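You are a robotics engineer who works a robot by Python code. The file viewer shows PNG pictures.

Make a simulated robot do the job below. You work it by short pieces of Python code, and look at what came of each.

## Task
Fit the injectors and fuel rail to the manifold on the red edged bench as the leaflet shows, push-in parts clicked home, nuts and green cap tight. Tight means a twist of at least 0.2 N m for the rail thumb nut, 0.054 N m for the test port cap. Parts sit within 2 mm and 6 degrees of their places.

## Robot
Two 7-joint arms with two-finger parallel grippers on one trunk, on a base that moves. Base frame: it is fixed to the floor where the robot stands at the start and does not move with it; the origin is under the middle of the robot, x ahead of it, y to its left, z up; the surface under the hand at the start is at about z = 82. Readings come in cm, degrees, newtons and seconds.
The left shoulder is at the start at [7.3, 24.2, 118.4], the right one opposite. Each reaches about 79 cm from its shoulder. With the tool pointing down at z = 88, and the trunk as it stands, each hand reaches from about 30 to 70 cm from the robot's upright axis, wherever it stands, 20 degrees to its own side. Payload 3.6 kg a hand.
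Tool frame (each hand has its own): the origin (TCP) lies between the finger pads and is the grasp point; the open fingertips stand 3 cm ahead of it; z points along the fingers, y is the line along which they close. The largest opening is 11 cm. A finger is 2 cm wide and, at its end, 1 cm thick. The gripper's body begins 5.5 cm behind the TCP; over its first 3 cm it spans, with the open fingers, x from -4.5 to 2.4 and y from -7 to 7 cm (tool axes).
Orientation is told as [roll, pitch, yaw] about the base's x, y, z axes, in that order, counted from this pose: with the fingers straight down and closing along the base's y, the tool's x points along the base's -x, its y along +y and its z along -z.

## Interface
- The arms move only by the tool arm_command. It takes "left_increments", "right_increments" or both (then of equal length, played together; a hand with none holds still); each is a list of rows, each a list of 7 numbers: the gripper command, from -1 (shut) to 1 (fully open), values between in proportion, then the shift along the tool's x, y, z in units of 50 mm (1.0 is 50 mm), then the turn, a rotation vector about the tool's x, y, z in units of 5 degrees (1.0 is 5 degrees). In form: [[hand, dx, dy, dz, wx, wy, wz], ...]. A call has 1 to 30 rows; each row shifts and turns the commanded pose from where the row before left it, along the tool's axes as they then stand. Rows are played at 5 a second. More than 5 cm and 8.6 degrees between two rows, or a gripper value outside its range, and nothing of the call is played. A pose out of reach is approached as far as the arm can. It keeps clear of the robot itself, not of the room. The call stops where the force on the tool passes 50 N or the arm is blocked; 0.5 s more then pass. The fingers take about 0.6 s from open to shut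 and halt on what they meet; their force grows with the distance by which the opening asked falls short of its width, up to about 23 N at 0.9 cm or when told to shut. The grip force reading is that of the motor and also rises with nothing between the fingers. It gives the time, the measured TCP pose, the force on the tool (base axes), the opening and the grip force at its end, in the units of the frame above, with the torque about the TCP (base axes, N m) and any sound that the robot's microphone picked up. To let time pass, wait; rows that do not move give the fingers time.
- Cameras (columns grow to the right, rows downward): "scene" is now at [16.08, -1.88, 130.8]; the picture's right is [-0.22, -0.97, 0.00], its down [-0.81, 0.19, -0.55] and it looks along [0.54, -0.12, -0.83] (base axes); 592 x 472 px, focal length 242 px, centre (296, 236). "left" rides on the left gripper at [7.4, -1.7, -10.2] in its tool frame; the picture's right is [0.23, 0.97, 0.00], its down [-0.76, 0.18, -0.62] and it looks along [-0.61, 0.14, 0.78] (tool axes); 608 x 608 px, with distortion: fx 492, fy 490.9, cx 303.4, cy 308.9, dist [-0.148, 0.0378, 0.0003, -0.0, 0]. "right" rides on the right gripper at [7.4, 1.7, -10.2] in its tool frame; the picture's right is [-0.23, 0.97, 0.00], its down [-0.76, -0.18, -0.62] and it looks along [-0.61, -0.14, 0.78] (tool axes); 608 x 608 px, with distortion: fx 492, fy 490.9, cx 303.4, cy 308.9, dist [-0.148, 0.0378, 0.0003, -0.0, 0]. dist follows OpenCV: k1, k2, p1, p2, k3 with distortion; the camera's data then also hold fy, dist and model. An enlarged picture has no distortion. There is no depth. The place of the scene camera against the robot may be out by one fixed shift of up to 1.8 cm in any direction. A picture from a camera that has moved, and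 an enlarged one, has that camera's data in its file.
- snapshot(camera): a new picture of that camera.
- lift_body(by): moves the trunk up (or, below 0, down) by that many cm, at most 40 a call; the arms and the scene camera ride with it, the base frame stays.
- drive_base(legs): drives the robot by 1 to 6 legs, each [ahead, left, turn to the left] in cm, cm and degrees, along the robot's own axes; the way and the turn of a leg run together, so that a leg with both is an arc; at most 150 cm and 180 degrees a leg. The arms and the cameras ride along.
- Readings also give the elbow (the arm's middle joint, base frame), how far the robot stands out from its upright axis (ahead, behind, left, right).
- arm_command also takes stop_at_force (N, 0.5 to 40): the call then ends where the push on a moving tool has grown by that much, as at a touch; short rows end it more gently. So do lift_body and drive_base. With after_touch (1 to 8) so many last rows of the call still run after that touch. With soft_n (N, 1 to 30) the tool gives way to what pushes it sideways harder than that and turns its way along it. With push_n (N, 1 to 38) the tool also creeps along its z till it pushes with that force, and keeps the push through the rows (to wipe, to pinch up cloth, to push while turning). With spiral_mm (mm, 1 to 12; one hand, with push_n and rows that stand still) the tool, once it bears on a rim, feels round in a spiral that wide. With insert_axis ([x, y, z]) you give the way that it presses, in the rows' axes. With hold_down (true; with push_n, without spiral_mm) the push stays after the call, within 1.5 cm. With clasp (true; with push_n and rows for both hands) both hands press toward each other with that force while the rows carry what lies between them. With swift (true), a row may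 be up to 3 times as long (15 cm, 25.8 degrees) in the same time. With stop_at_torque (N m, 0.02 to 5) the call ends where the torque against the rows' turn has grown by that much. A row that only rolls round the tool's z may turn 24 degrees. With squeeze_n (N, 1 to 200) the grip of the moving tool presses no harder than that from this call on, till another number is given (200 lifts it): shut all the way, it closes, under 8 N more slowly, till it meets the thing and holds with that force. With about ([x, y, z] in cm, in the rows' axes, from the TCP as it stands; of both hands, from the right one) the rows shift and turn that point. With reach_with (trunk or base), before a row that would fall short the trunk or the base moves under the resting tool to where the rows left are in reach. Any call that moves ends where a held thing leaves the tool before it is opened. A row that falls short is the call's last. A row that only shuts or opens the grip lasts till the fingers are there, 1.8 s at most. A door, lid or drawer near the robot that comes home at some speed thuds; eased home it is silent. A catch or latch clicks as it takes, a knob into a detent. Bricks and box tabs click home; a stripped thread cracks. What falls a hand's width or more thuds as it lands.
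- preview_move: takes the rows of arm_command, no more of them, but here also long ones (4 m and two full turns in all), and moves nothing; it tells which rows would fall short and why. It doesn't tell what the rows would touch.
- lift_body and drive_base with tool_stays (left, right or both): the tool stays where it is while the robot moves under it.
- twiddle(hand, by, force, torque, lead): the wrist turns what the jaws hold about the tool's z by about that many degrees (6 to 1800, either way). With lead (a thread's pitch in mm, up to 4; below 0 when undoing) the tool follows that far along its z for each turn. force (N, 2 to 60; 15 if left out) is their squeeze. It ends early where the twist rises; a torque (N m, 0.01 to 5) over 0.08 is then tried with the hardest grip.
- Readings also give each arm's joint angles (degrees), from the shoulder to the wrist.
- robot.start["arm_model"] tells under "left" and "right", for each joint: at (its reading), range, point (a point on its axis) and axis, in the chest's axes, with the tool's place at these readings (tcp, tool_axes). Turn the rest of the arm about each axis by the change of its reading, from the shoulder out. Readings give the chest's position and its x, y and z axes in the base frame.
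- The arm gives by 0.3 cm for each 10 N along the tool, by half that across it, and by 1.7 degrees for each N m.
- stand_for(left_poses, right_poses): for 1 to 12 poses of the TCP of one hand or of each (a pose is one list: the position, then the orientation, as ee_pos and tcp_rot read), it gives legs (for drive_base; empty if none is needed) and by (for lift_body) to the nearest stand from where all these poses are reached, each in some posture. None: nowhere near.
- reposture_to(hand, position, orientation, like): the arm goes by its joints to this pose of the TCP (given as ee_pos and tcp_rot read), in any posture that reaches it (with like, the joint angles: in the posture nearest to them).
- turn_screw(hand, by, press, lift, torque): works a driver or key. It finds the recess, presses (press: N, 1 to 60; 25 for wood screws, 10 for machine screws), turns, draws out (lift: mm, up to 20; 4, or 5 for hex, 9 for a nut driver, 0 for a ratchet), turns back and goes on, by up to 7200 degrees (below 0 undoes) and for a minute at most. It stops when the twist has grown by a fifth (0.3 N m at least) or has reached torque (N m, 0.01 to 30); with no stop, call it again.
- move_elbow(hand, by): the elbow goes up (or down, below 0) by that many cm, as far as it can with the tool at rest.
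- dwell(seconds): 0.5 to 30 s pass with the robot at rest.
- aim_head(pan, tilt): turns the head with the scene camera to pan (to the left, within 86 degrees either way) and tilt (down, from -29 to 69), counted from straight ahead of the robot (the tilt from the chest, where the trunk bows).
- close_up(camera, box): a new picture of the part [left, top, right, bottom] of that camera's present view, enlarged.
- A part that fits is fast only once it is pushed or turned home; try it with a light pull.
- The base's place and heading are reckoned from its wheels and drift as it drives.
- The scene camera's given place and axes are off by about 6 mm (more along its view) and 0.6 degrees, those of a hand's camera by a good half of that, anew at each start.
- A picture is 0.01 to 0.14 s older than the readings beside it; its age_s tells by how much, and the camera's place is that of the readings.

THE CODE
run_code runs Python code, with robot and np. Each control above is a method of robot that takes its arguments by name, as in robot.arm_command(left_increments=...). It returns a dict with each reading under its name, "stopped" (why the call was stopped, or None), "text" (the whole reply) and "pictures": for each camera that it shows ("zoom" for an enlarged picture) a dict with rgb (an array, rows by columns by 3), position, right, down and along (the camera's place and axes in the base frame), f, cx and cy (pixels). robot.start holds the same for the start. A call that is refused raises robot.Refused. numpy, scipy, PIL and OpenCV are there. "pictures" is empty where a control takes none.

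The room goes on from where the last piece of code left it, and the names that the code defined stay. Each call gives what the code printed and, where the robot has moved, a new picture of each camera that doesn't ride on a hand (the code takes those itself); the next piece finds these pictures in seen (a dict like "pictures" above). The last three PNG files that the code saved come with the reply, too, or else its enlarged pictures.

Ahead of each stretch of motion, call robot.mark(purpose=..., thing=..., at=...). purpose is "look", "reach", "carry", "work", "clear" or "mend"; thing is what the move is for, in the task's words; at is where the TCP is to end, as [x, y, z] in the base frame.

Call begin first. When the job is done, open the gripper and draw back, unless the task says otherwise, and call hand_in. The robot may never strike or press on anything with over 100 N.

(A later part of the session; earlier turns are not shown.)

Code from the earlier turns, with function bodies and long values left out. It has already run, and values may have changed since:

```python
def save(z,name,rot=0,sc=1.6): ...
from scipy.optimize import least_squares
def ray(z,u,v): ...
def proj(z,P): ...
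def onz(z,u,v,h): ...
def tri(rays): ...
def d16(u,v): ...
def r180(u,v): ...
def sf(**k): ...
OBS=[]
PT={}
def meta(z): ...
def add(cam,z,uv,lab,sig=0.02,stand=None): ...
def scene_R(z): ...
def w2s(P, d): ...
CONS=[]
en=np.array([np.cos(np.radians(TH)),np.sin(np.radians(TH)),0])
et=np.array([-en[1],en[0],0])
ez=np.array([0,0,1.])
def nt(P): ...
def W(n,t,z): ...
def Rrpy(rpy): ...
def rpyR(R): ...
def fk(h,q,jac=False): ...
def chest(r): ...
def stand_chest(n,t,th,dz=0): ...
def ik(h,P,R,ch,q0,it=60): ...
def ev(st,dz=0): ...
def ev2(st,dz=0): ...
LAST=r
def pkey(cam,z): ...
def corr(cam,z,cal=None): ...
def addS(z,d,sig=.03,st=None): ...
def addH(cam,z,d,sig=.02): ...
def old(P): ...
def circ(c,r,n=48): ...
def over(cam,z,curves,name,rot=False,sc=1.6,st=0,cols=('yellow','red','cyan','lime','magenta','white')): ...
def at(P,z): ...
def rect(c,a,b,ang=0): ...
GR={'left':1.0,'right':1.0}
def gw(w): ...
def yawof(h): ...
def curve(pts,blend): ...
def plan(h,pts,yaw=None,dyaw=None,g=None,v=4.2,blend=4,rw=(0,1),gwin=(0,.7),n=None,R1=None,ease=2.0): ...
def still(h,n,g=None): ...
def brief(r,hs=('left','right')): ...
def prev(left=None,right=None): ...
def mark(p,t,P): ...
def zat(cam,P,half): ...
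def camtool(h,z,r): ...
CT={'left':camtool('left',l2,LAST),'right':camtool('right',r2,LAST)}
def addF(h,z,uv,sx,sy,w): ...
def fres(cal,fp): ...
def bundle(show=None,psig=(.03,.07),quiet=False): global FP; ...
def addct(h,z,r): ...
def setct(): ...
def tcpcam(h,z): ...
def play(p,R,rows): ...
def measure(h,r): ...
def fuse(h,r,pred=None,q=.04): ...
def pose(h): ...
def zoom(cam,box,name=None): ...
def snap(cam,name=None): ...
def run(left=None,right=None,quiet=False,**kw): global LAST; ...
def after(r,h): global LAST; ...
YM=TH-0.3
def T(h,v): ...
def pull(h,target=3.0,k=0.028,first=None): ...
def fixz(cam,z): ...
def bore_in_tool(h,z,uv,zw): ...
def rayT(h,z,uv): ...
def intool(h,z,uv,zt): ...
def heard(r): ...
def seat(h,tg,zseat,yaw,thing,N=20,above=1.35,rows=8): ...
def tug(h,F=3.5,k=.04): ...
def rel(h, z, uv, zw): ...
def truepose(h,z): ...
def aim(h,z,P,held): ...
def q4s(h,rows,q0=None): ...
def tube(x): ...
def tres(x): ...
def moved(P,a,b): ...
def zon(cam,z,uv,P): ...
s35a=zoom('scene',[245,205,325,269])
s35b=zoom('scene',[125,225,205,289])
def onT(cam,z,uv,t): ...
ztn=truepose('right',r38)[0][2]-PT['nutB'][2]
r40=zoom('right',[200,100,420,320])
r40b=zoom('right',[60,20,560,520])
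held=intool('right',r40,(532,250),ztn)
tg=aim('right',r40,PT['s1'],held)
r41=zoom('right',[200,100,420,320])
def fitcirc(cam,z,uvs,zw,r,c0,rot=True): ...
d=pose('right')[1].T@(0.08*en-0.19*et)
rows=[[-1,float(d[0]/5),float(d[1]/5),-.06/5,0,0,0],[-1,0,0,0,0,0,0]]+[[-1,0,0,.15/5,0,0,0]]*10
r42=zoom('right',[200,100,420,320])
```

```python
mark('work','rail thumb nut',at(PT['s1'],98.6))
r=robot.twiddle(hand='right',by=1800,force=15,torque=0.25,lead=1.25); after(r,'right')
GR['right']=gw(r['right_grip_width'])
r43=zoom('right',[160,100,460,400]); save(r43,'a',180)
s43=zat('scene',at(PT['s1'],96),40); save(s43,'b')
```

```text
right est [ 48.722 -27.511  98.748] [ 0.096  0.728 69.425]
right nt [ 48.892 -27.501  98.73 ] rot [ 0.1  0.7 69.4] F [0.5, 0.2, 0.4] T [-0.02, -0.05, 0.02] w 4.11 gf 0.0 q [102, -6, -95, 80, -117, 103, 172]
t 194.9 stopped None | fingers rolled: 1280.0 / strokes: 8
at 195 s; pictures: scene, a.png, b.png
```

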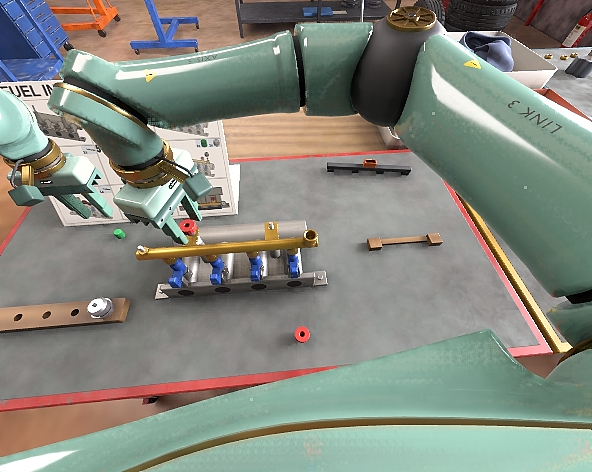

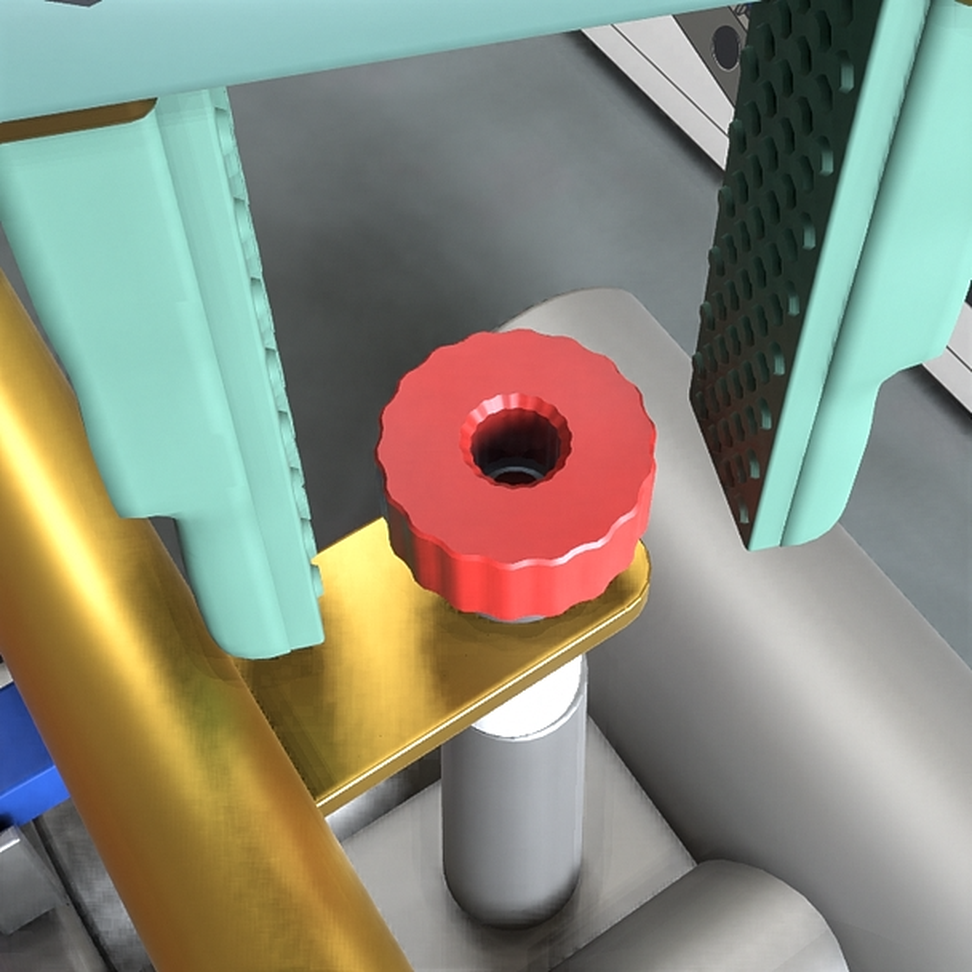

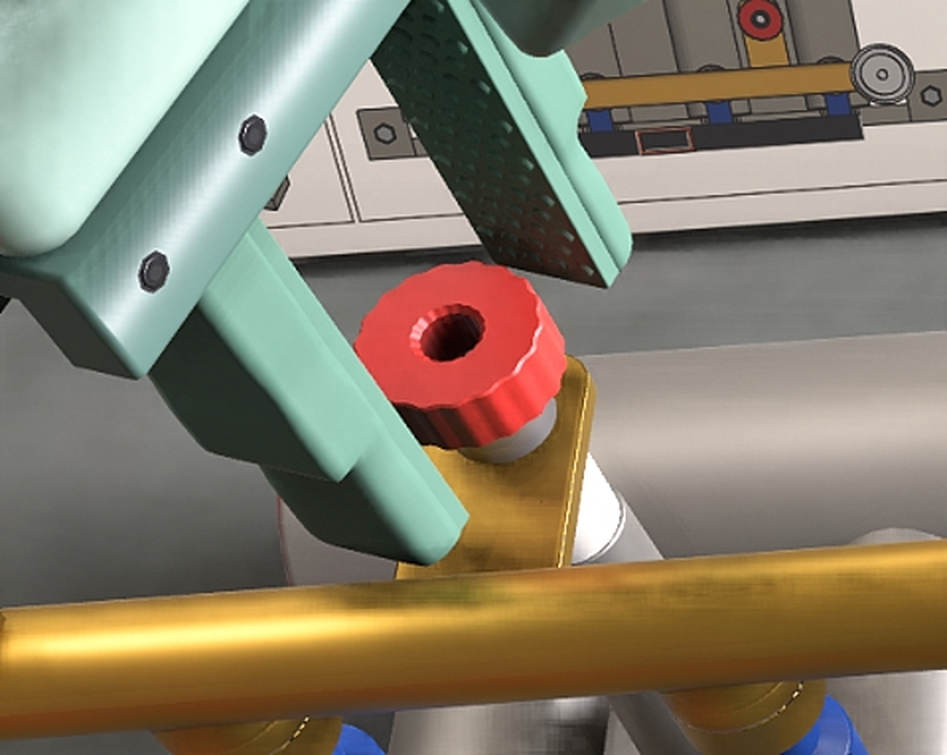

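```python
print(r['text'][-400:])
addH('right',r43,dict(n1=(516.5,441))); addS(s43,dict(n1=(447,332),Lnut2=(761,18)))
print(zon('right',r43,r180(516.5,441),PT['s1']),zon('scene',s43,d16(447,332),PT['s1']))
o,_=rayT('right',r43,(516,441))
for zt in(1.6,1.7,1.8): v=intool('right',r43,(516.5,441),zt); print(v,'dia',281/1.6/r43['f']*((v-o)@CT['right'][1][:,2]))
OBS[:]=[o for o in OBS if o['lab']!='n1']
```

```text
3, -6.1, -95.3, 80.5, -117.3, 103.4, 171.8]
right_elbow: [59.26, -44.05, 120.04]
trunk travel left (down, up): [-29.9, 46.4]
robot x, y, heading: [17.44, -40.68, 20.8]
stands out: [61.0, 27.1, 52.1, 30.0]
chest position: [22.37, -38.43, 118.55]
chest axes: [[0.9256, 0.348, -0.1492], [-0.3519, 0.936, -0.0002], [0.1396, 0.0527, 0.9888]]
head pan, tilt: [-12.9, 56.5]
fingers rolled: 1280.0
strokes: 8
(np.float64(97.15), 0.007) (np.float64(97.139), 0.014)
[0.037 0.032 1.6  ] dia 2.6720490873182063
[-0.026  0.016  1.7  ] dia 2.6938560808720626
[-0.089  0.     1.8  ] dia 2.715663074425919
at 195 s; pictures: none, as the robot has not moved
```

```python
r=robot.twiddle(hand='right',by=1080,force=15,torque=0.25,lead=1.0); after(r,'right')
GR['right']=gw(r['right_grip_width'])
r44=zoom('right',[160,100,460,400]); save(r44,'a',180)
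s44=zat('scene',at(PT['s1'],96),40); save(s44,'b')
```

```text
right est [ 48.746 -27.63   98.669] [  0.482   0.817 118.834]
right nt [ 48.863 -27.535  98.69 ] rot [  0.4   0.8 118.9] F [-0.4, -0.4, 0.1] T [-0.01, 0.03, -0.02] w 4.08 gf 0.1 q [108, -7, -102, 80, -106, 95, 125]
t 226.8 stopped it turns too hard, or the strokes slip, at about 0.23 N m | fingers rolled: 300.0 / strokes: 4 / stopped: it turns too hard, or the strokes slip, at about 0.23 N m
at 227 s; pictures: scene, a.png, b.png
```

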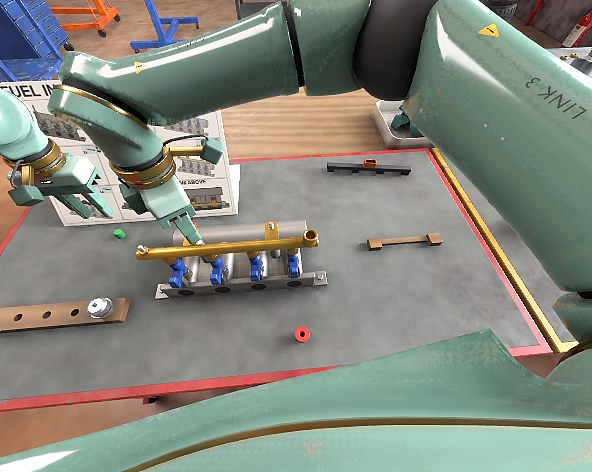

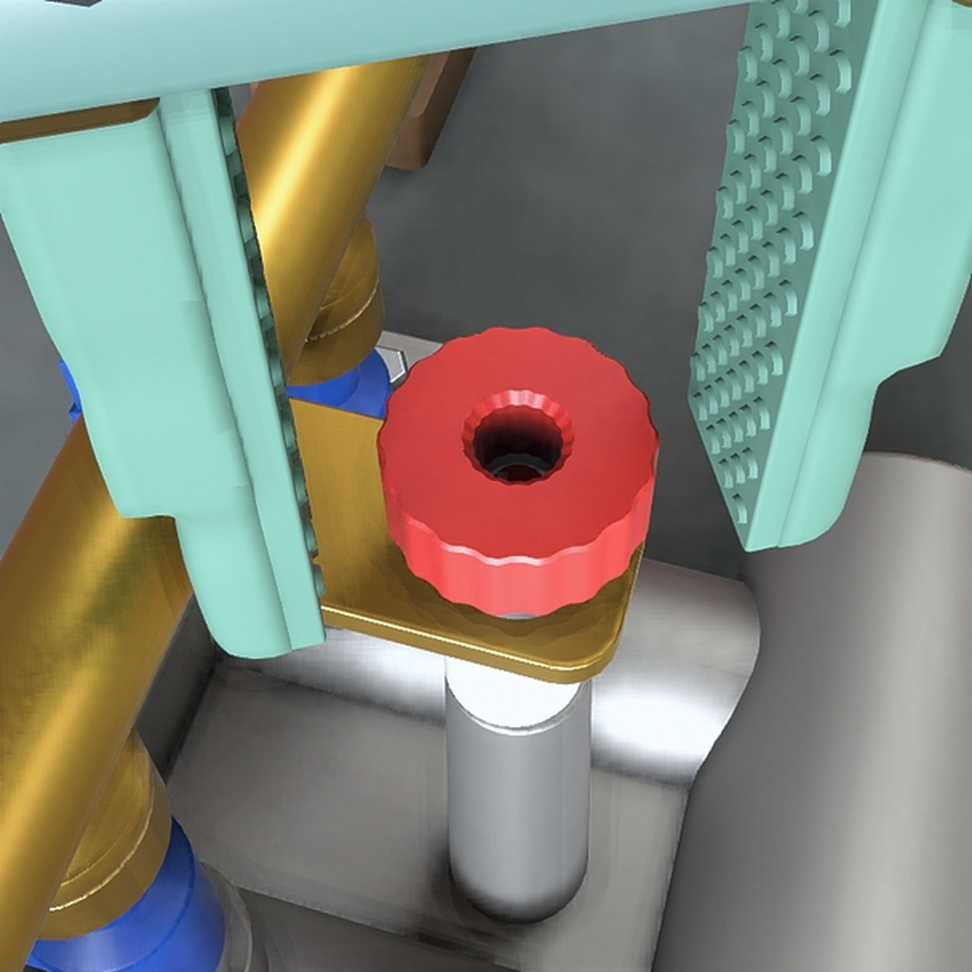

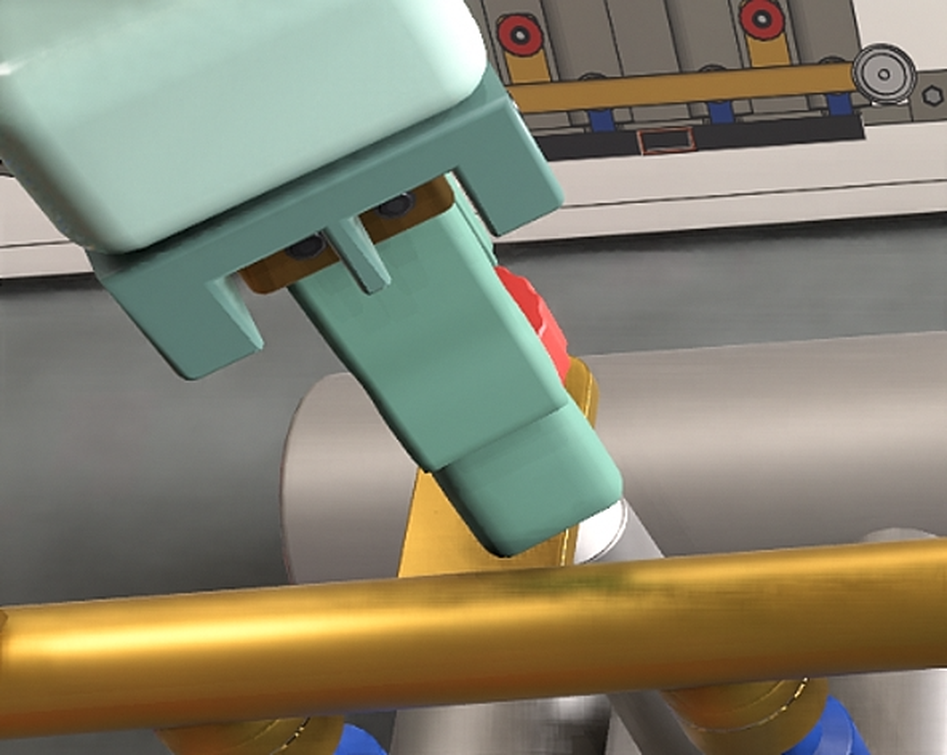

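```python
print(intool('right',r44,(518,437),1.65),zon('right',r44,r180(518,437),PT['s1']))
r=run(right=still('right',1,-1)); T0=r['right_wrist_torque'][2]
r45a=zoom('right',[200,130,420,350]); save(r45a,'a',180)
r=run(right=[[-1,0,0,0,0,0,.5]]*6+still('right',3,-1),stop_at_torque=0.32)
r45b=zoom('right',[200,130,420,350]); save(r45b,'b',180)
```

```text
[-0.036 -0.001  1.65 ] (np.float64(96.9), 0.015)
right est [ 48.734 -27.606  98.683] [  0.48    0.818 118.855] innov [-0.026  0.031  0.021]
right nt [ 48.851 -27.502  98.72 ] rot [  0.4   0.8 118.9] F [1.4, -0.1, 1.1] T [-0.08, -0.07, -0.05] w 2.59 gf 22.8 q [108, -7, -102, 80, -106, 95, 125]
t 227.4 stopped None | right joints allow a turn about the tool's z of: [50.0, -290.0]
right est [ 48.727 -27.56   98.697] [  0.24    0.922 103.992] innov [-0.029  0.071  0.023]
right nt [ 48.843 -27.49   98.72 ] rot [  0.3   0.9 104. ] F [1.5, -1.6, -0.1] T [-0.01, 0.01, 0.08] w 2.59 gf 22.8 q [108, -7, -102, 80, -108, 96, 140]
t 229.7 stopped None | right joints allow a turn about the tool's z of: [30.0, -310.0]
at 230 s; pictures: scene, a.png, b.png
```

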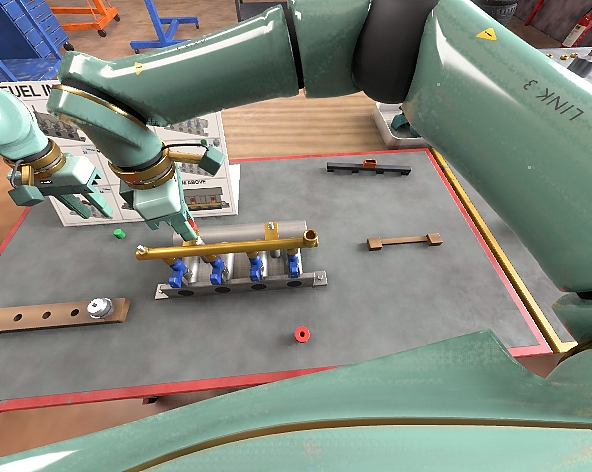

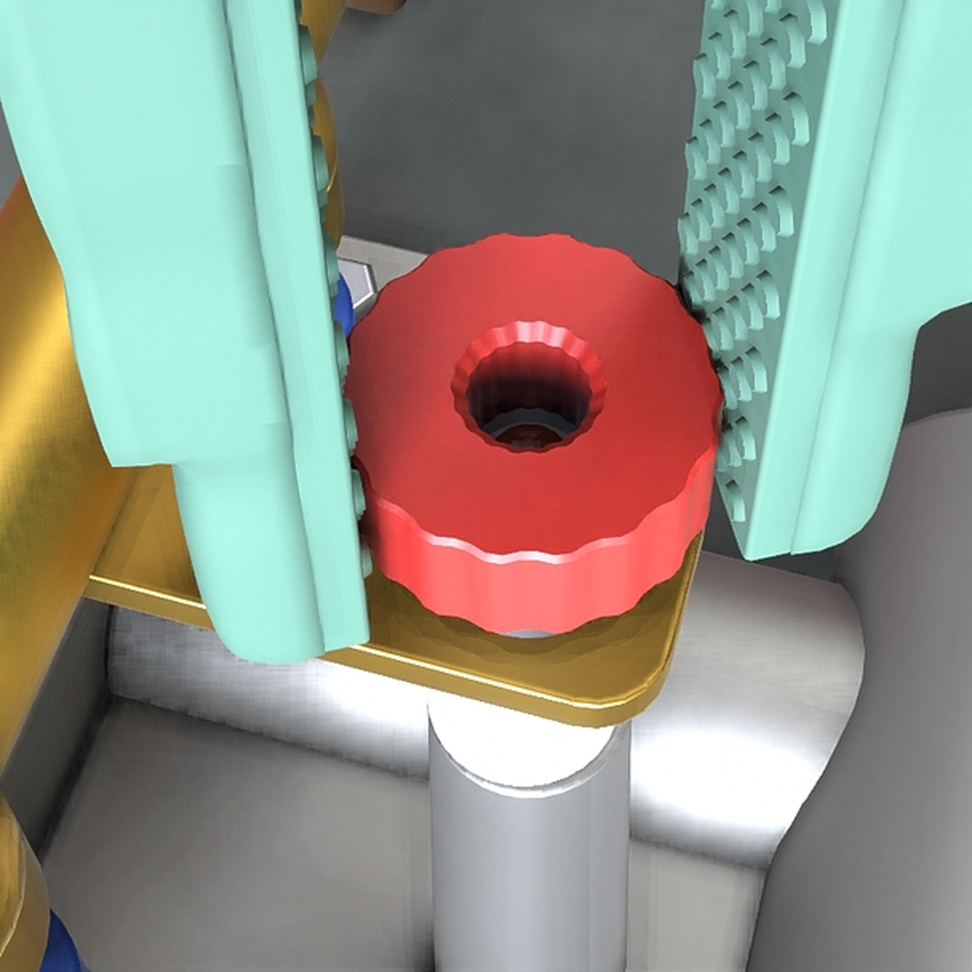

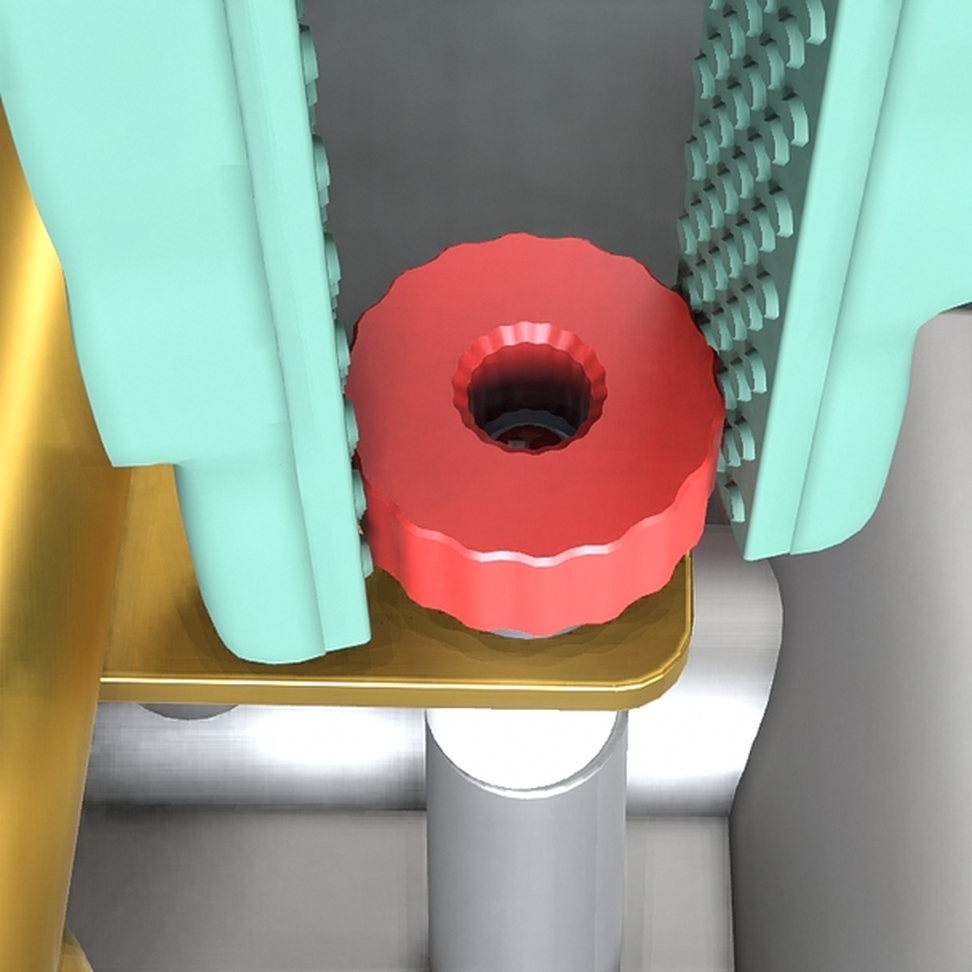

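```python
r=run(right=[[-1,0,0,0,0,0,.4]]*10,stop_at_torque=0.17)
r45c=zoom('right',[200,130,420,350]); save(r45c,'b',180)
```

```text
right est [ 48.736 -27.557  98.742] [ 0.016  0.864 95.682] innov None
right nt [ 48.843 -27.49   98.72 ] rot [ 0.   0.9 95.7] F [1.0, 0.3, -0.1] T [0.02, -0.08, -0.02] w 2.55 gf 23.4 q [108, -7, -101, 81, -108, 96, 148]
t 231.8 stopped stopped in row 5 (right hand): the torque grew by the amount asked; the commanded pose is now the measured one | right joints allow a turn about the tool's z of: [50.0, -320.0] / stopped in row 5 (right hand): the torque grew by the amount asked; the commanded pose is now the measured one
at 232 s; pictures: scene, b.png
```

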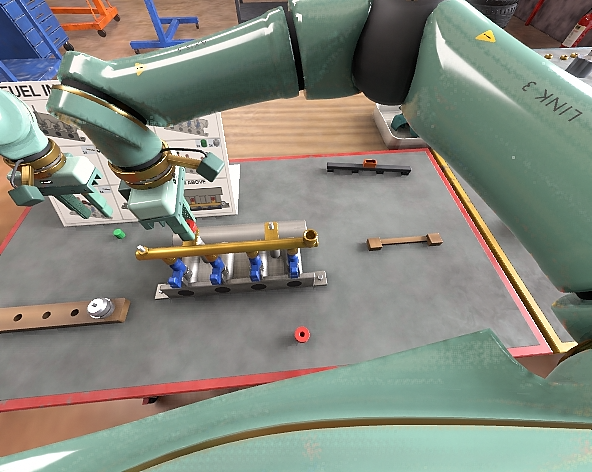

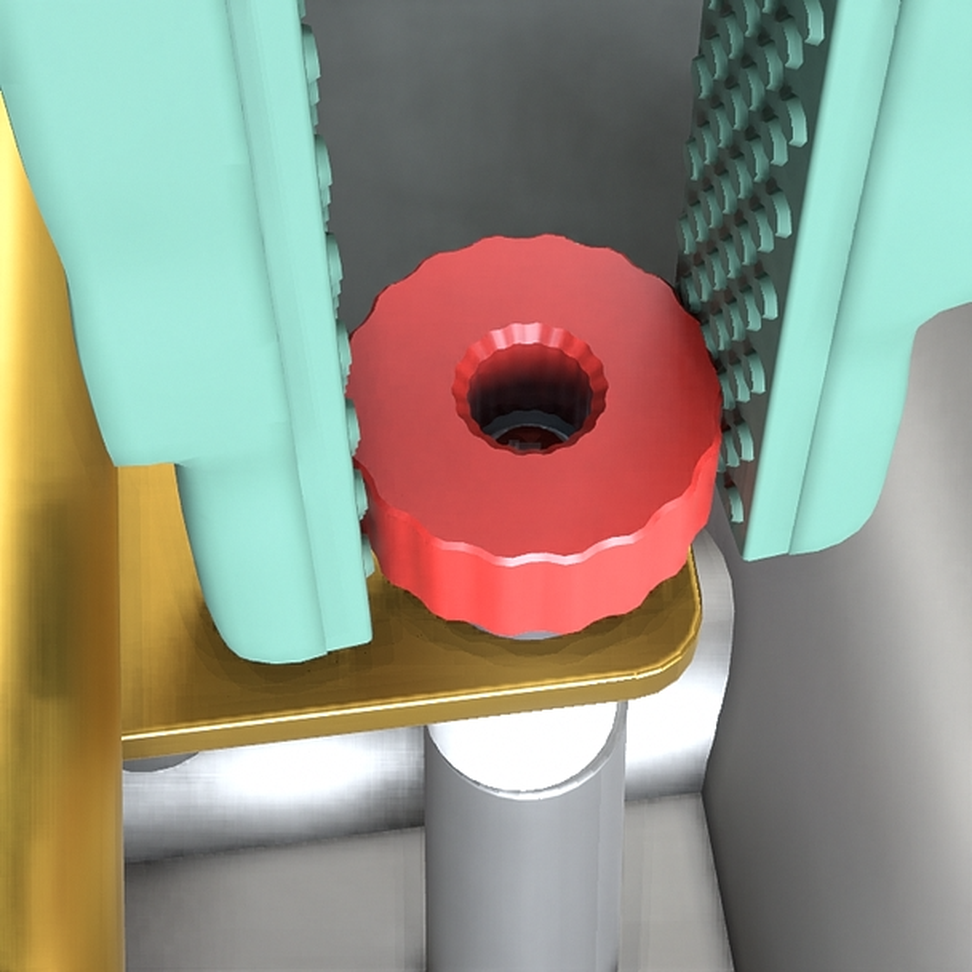

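```python
mark('clear','rail thumb nut',at(PT['s1'],102))
run(right=still('right',1,gw(3.7)),quiet=True); fuse('right',LAST)
hn=at(PT['nutA'],90.5)
dy=(YM-180-yawof('right'))%360; print(dy)
rows=plan('right',[at(pose('right')[0],103),W(40,-40,102),W(33,-45,95),hn],dyaw=dy,g=gw(4.0),blend=3.5,rw=(.1,.85)); prev(right=rows)
for o in q4s('right',rows): print(o)
```

```text
83.4399262350808
15 rows: right hand would fall short: row 14 (row 14: the arm would meet the robot's body; short by 1.9 cm and 0.0 degrees; the last pose is in reach with the trunk moved by 5.0 cm; with reach_with the robot looks for a place from which the rows are in reach)
([48.6, -27.6, 99.4], 80, 16, np.float64(0.0))
([48.3, -28.0, 101.6], 82, 17, np.float64(0.0))
([47.2, -29.6, 102.7], 88, 20, np.float64(0.0))
([45.8, -31.6, 102.7], 95, 24, np.float64(0.0))
([44.4, -33.6, 102.5], 102, 27, np.float64(0.0))
([43.0, -35.7, 102.4], 108, 30, np.float64(0.0))
([41.6, -37.7, 102.2], 115, 28, np.float64(0.0))
([40.1, -39.5, 101.6], 120, 23, np.float64(0.0))
([38.5, -41.0, 100.5], 126, 17, np.float64(0.0))
([36.9, -42.2, 98.9], 130, 13, np.float64(0.0))
([35.4, -43.3, 97.4], 134, 9, np.float64(0.0))
([33.9, -44.3, 95.7], 137, 6, np.float64(0.0))
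([32.6, -45.4, 93.2], 139, 4, np.float64(0.0))
([31.9, -45.9, 91.2], 140, 3, np.float64(0.0))
([31.7, -46.0, 90.5], 140, 3, np.float64(0.0))
at 232 s; pictures: scene
```

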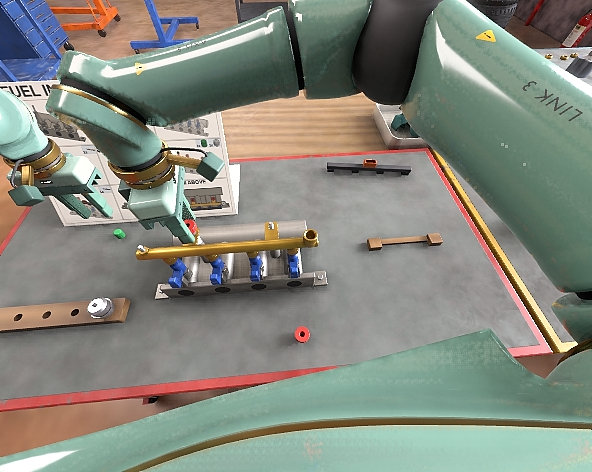

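```python
for dy in (0,40,83,130,174,220):
    rows=plan('right',[at(pose('right')[0],103),W(38,-41,101),W(33.5,-45,91),at(PT['nutA'],88.5),at(PT['nutA'],85.85)],dyaw=dy,g=gw(4.0),blend=3,rw=(.1,.8)); print(dy,end=' '); prev(right=rows)
for dy in (0,-45,-90,-135):
    rows=plan('left',[W(50,-10,103),W(37,-38,102),W(33.5,-45,91),at(PT['nutA'],88.5),at(PT['nutA'],85.85)],dyaw=dy,g=gw(4.0),blend=3,rw=(.1,.8)); print('L',dy,end=' '); prev(left=rows)
```

```text
0 11 rows: right hand would fall short: row 9 (row 9: the arm would meet the robot's body; short by 2.2 cm and 0.0 degrees; the last pose is in reach with the trunk moved by 5.0 cm; with reach_with the robot looks for a place from which the rows are in reach)
40 11 rows: right hand would fall short: row 9, 10, 11 (row 9: the arm would meet the robot's body; short by 0.5 cm and 0.0 degrees; the last pose is in reach with the trunk moved by 5.0 cm; with reach_with the robot looks for a place from which the rows are in reach)
83 15 rows: right hand would fall short: row 13, 14, 15 (row 13: the arm would meet the robot's body; short by 0.9 cm and 0.0 degrees; the last pose is in reach with the trunk moved by 5.0 cm; with reach_with the robot looks for a place from which the rows are in reach)
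130 21 rows: right hand would fall short: row 19 (row 19: the arm would meet the robot's body; short by 2.5 cm and 0.0 degrees; the last pose is in reach with the trunk moved by 5.0 cm; with reach_with the robot looks for a place from which the rows are in reach)
174 26 rows: right hand would fall short: row 24, 25, 26 (row 24: the arm would meet the robot's body; short by 1.2 cm and 0.0 degrees; the last pose is in reach with the trunk moved by 5.0 cm; with reach_with the robot looks for a place from which the rows are in reach)
220 32 rows: right hand would fall short: row 30 (row 30: the arm would meet the robot's body; short by 2.2 cm and 0.0 degrees; the last pose is in reach with the trunk moved by 5.0 cm; with reach_with the robot looks for a place from which the rows are in reach)
L 0 18 rows: left hand would fall short: row 7, 8, 9, 10, 11, 12, 13, 14, 15, 16, 17, 18 (row 7: the arm would meet the other arm; short by 0.8 cm and 0.0 degrees; the last pose is in reach with the trunk moved by 5.0 cm; with reach_with the robot looks for a place from which the rows are in reach)
L -45 18 rows: left hand would fall short: row 7, 8, 9, 10, 11, 12, 13, 14, 15, 16, 17, 18 (row 7: the arm would meet the other arm; short by 0.7 cm and 1.0 degrees; the last pose is in reach with the trunk moved by 5.0 cm; with reach_with the robot looks for a place from which the rows are in reach)
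L -90 18 rows: left hand would fall short: row 8, 9, 10, 11, 12, 13, 14, 15, 16, 17, 18 (row 8: the arm would meet the other arm; short by 4.0 cm and 8.0 degrees; the last pose is in reach with the trunk moved by 5.0 cm; with reach_with the robot looks for a place from which the rows are in reach)
L -135 23 rows: left hand would fall short: row 9, 10, 11, 12, 13, 14, 15, 16, 17, 18, 19, 20, 21, 22, 23 (row 9: the arm would meet the other arm; short by 0.8 cm and 2.0 degrees; the last pose is in reach with the trunk moved by 5.0 cm; with reach_with the robot looks for a place from which the rows are in reach)
at 232 s; pictures: scene
```

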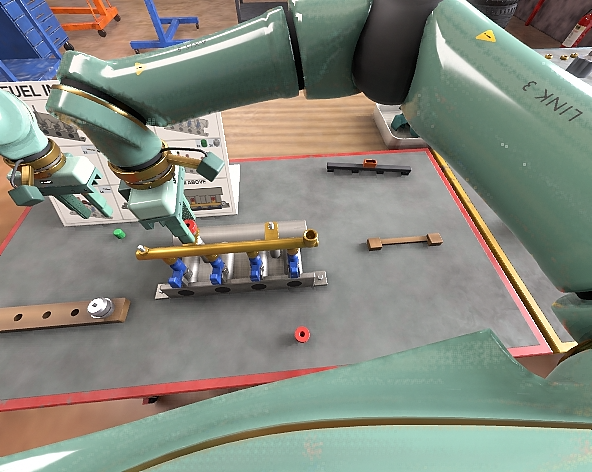

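```python
mark('clear','rail thumb nut',pose('right')[0]+8*ez)
r=robot.lift_body(by=8); after(r,'right'); after(r,'left'); print(r['chest position'],r['chest axes'])
hn=at(PT['nutA'],90.5); dy=(YM-180-yawof('right'))%360
rows=plan('right',[W(38,-41,102),W(32.8,-45.3,94.5),hn],dyaw=dy,g=gw(4.0),blend=3.5,rw=(0,.85)); prev(right=rows)
s46=zat('scene',at(PT['s1'],96),40); save(s46,'b')
```

```text
right est [ 48.645 -27.595 106.557] [ 0.219  0.946 95.924]
right nt [ 48.692 -27.567 106.57 ] rot [ 0.2  0.9 95.9] F [0.6, 0.6, 0.0] T [-0.02, 0.03, 0.01] w 3.66 gf 0.1 q [104, -8, -104, 75, -105, 95, 144]
t 234.0 stopped None | 
left est [ 58.577  -5.165 101.108] [ 0.142  0.059 -0.206]
left nt [ 58.647  -5.179 101.06 ] rot [ 0.2  0.1 -0.3] F [-1.0, 0.0, -0.1] T [0.03, -0.01, 0.03] w 3.43 gf 0.1 q [83, 44, -83, 75, 116, -106, 57]
t 234.0 stopped None | 
[20.34, -39.27, 126.64] [[0.9325, 0.3506, -0.0868], [-0.3519, 0.936, -0.0002], [0.0812, 0.0308, 0.9962]]
14 rows: every row is in reach
at 234 s; pictures: scene, b.png
```

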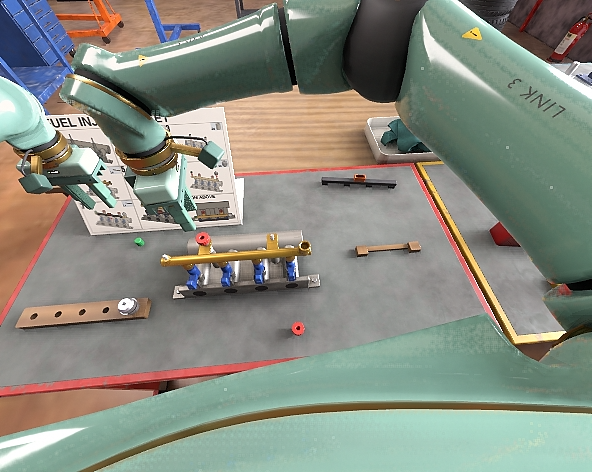

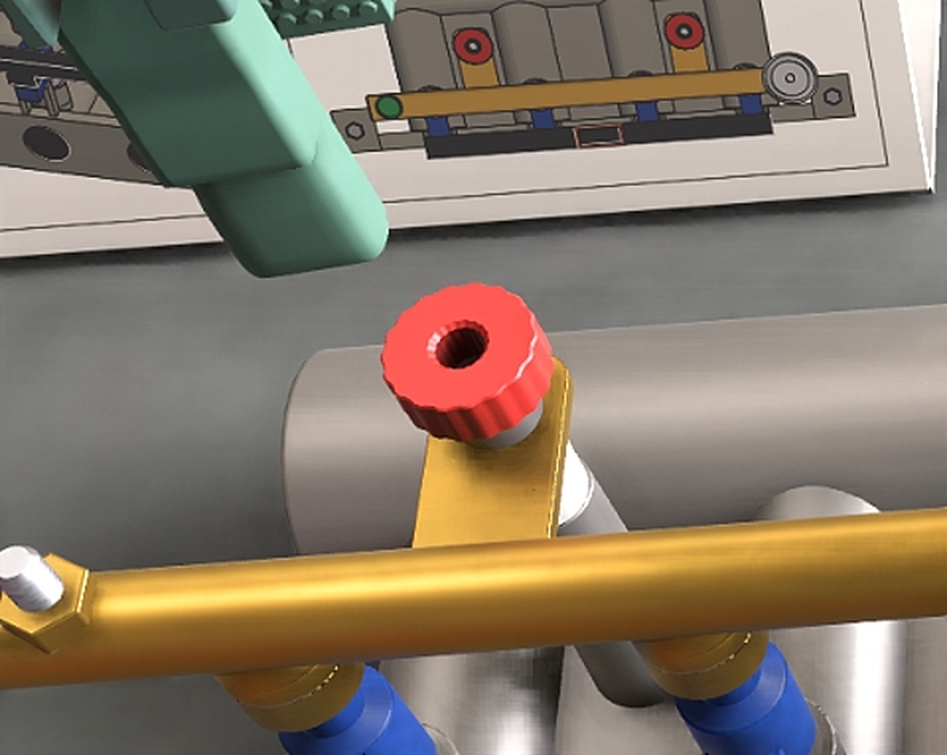

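```python
addS(s46,dict(Lnut1=(473,45),Lnut2=(684,31),Lcap=(388,105),tp2=(15,561)))
bundle([],psig=(.045,.08),quiet=True); print('nut top',zon('scene',s46,d16(458,344),PT['s1']))
dy=(YM+135-yawof('right'))%360
rows=plan('right',[W(38,-41,102),W(32.8,-45.3,94.5),hn],dyaw=dy,g=gw(4.0),blend=3.5,rw=(0,.85)); prev(right=rows)
mark('reach','rail thumb nut',hn)
run(right=rows)
r47=zat('right',PT['nutA'],110); save(r47,'a',180)
```

```text
chi2 433.6 dof 458 drift [-0.186  0.573  0.275] finger [0.968 0.096 2.982] fres 1.5
OUT cap scene 0.095
OUT c4 scene 0.126
nut top (np.float64(97.1), 0.012)
10 rows: every row is in reach
right est [ 31.811 -46.015  90.434] [ -0.146   0.204 134.75 ] innov [ 0.19   0.086 -0.1  ]
right nt [ 31.915 -45.931  90.38 ] rot [ -0.2   0.2 134.8] F [0.3, 0.0, -0.4] T [-0.01, 0.0, -0.03] w 3.94 gf 0.0 q [89, 13, -124, 130, -141, 80, 154]
t 236.5 stopped None | right joints allow a turn about the tool's z of: [50.0, -200.0]
at 237 s; pictures: scene, a.png
```

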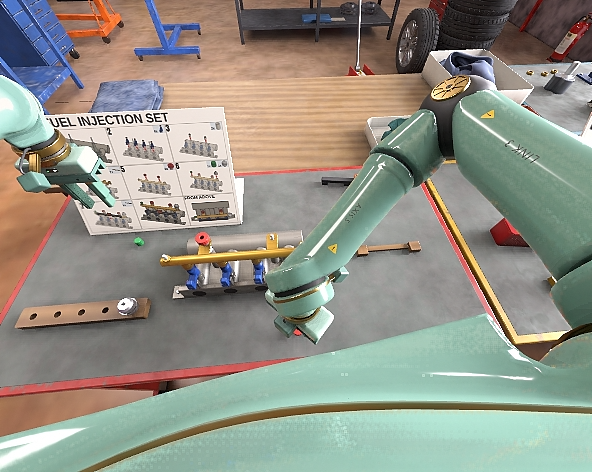

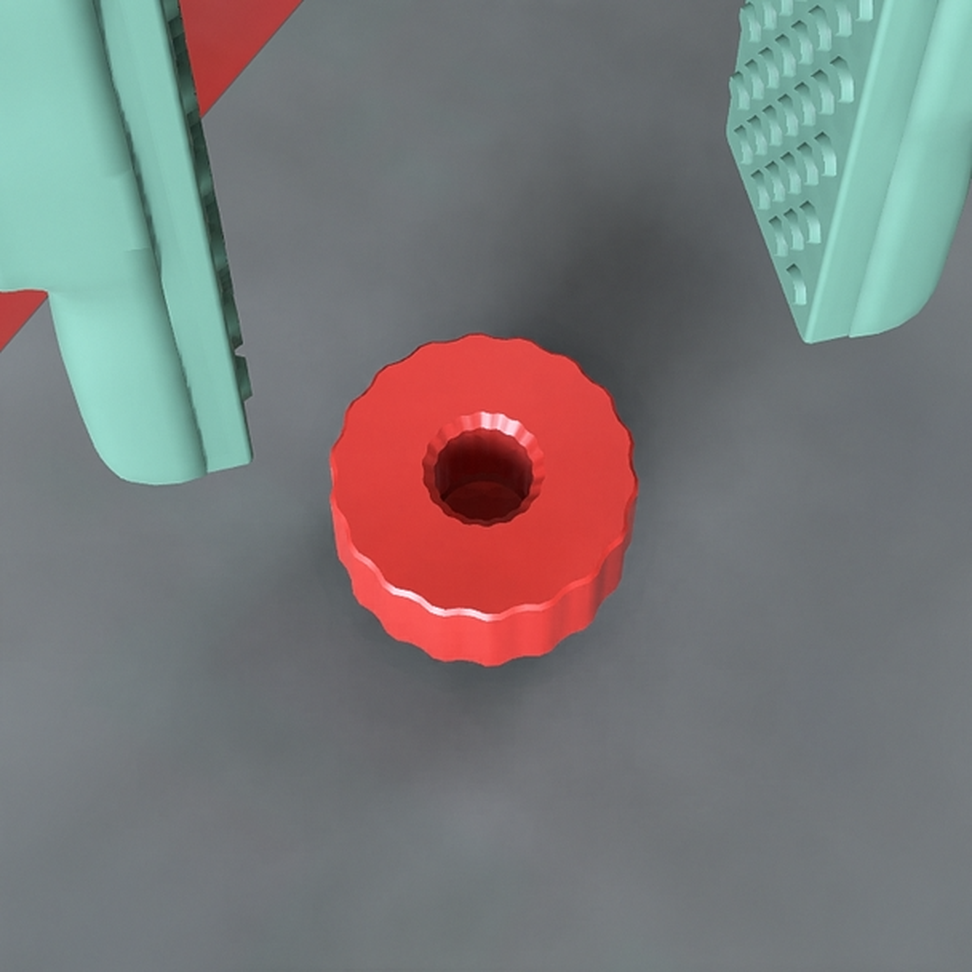

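```python
addH('right',r47,dict(nutA=(484,468.5)))
g=rel('right',r47,(484,468.5),84.19); print(nt(g),nt(PT['nutA'])); g=at(g,85.85)
mark('reach','rail thumb nut',g)
rows=plan('right',[at(g,88.5),g],yaw=YM+135,g=gw(3.6),v=1.6,blend=.8,ease=1.5); prev(right=rows)
run(right=rows)
r48=zoom('right',[190,150,440,400]); save(r48,'a',180)
```

```text
[ 31.656 -46.027  84.189] [ 31.678 -46.04   84.21 ]
5 rows: every row is in reach
right est [ 31.641 -46.063  85.975] [  0.122  -0.077 134.767] innov [-0.011 -0.063  0.205]
right nt [ 31.629 -46.1    86.06 ] rot [  0.2  -0.1 134.9] F [0.0, 0.0, -0.4] T [0.04, 0.02, -0.02] w 3.65 gf 0.1 q [82, 14, -126, 123, -147, 79, 152]
t 237.8 stopped None | right joints allow a turn about the tool's z of: [40.0, -350.0]
at 238 s; pictures: scene, a.png
```

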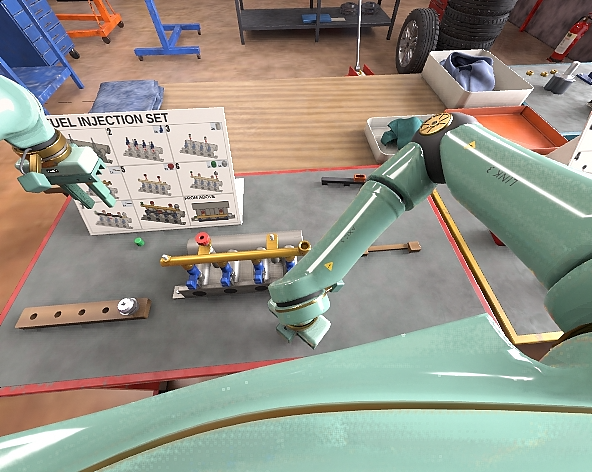

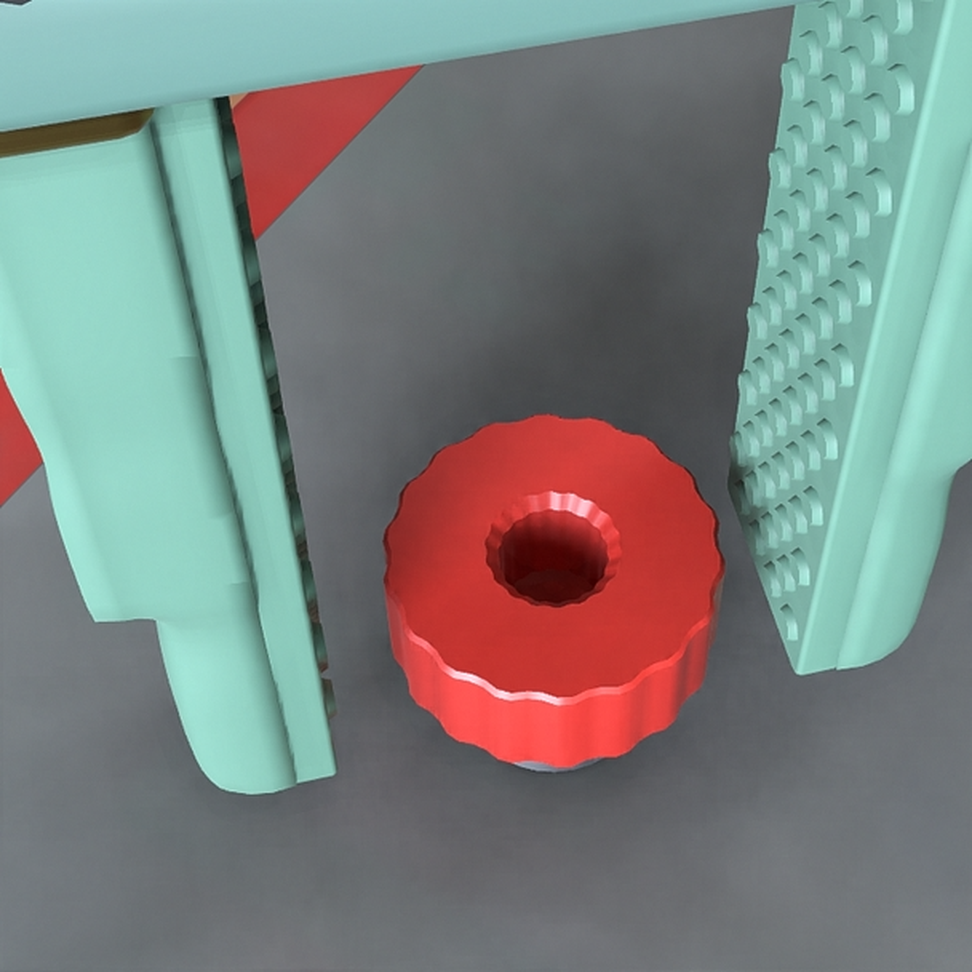

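```python
addH('right',r48,dict(nutA=(553.5,548)))
bundle(['nutA'],psig=(.045,.08),quiet=True)
p,R=truepose('right',r48); v=R.T@(PT['nutA']-p); print(v)
run(right=[[gw(3.2),float(v[0]/5),float(v[1]/5),.15/5,0,0,0],[gw(3.2),0,0,0,0,0,0],[-1,0,0,0,0,0,0]])
r49=zoom('right',[190,150,440,400]); save(r49,'a',180)
ztn=pose('right')[0][2]-PT['nutA'][2]
assert 2.4<LAST['right_grip_width']<2.85
hs=at(PT['s2'],101.6); mark('carry','rail thumb nut',hs)
p=pose('right')[0]
rows=plan('right',[at(p,91),W(35,-45,101.5),at(hs,104),hs],dyaw=(YM-135-yawof('right'))%360,blend=4,ease=2.5,rw=(.3,.92)); prev(right=rows)
run(right=rows)
r50=zoom('right',[200,100,420,320]); save(r50,'b',180)
r50b=zoom('right',[60,20,560,520]); save(r50b,'c',180)
```

```text
chi2 434.5 dof 462 drift [-0.185  0.573  0.276] finger [0.967 0.095 2.982] fres 1.5
nutA [ 31.68  -46.045  84.199] [0.018 0.019 0.094] n 9 maxres 0.041
OUT cap scene 0.095
OUT c4 scene 0.125
[ 0.047 -0.051  1.793]
right est [ 31.699 -46.06   85.835] [ -0.023  -0.305 134.801] innov [-0.017 -0.004  0.017]
right nt [ 31.62  -46.006  85.81 ] rot [ -0.1  -0.5 134.9] F [0.5, 0.0, 0.1] T [0.01, 0.02, 0.02] w 2.57 gf 22.9 q [82, 14, -126, 123, -147, 78, 151]
t 238.8 stopped None | right joints allow a turn about the tool's z of: [40.0, -350.0]
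17 rows: every row is in reach
right est [ 48.688 -41.893 101.636] [   0.178    0.068 -135.533] innov [0.106 0.122 0.06 ]
right nt [ 48.711 -41.89  101.59 ] rot [   0.2    0.1 -135.7] F [-0.2, -0.2, -0.6] T [0.0, 0.0, 0.0] w 2.57 gf 23.2 q [110, 14, -118, 105, -102, 76, 26]
t 242.5 stopped None | right joints allow a turn about the tool's z of: [150.0, -200.0]
at 243 s; pictures: scene, a.png, b.png, c.png
```

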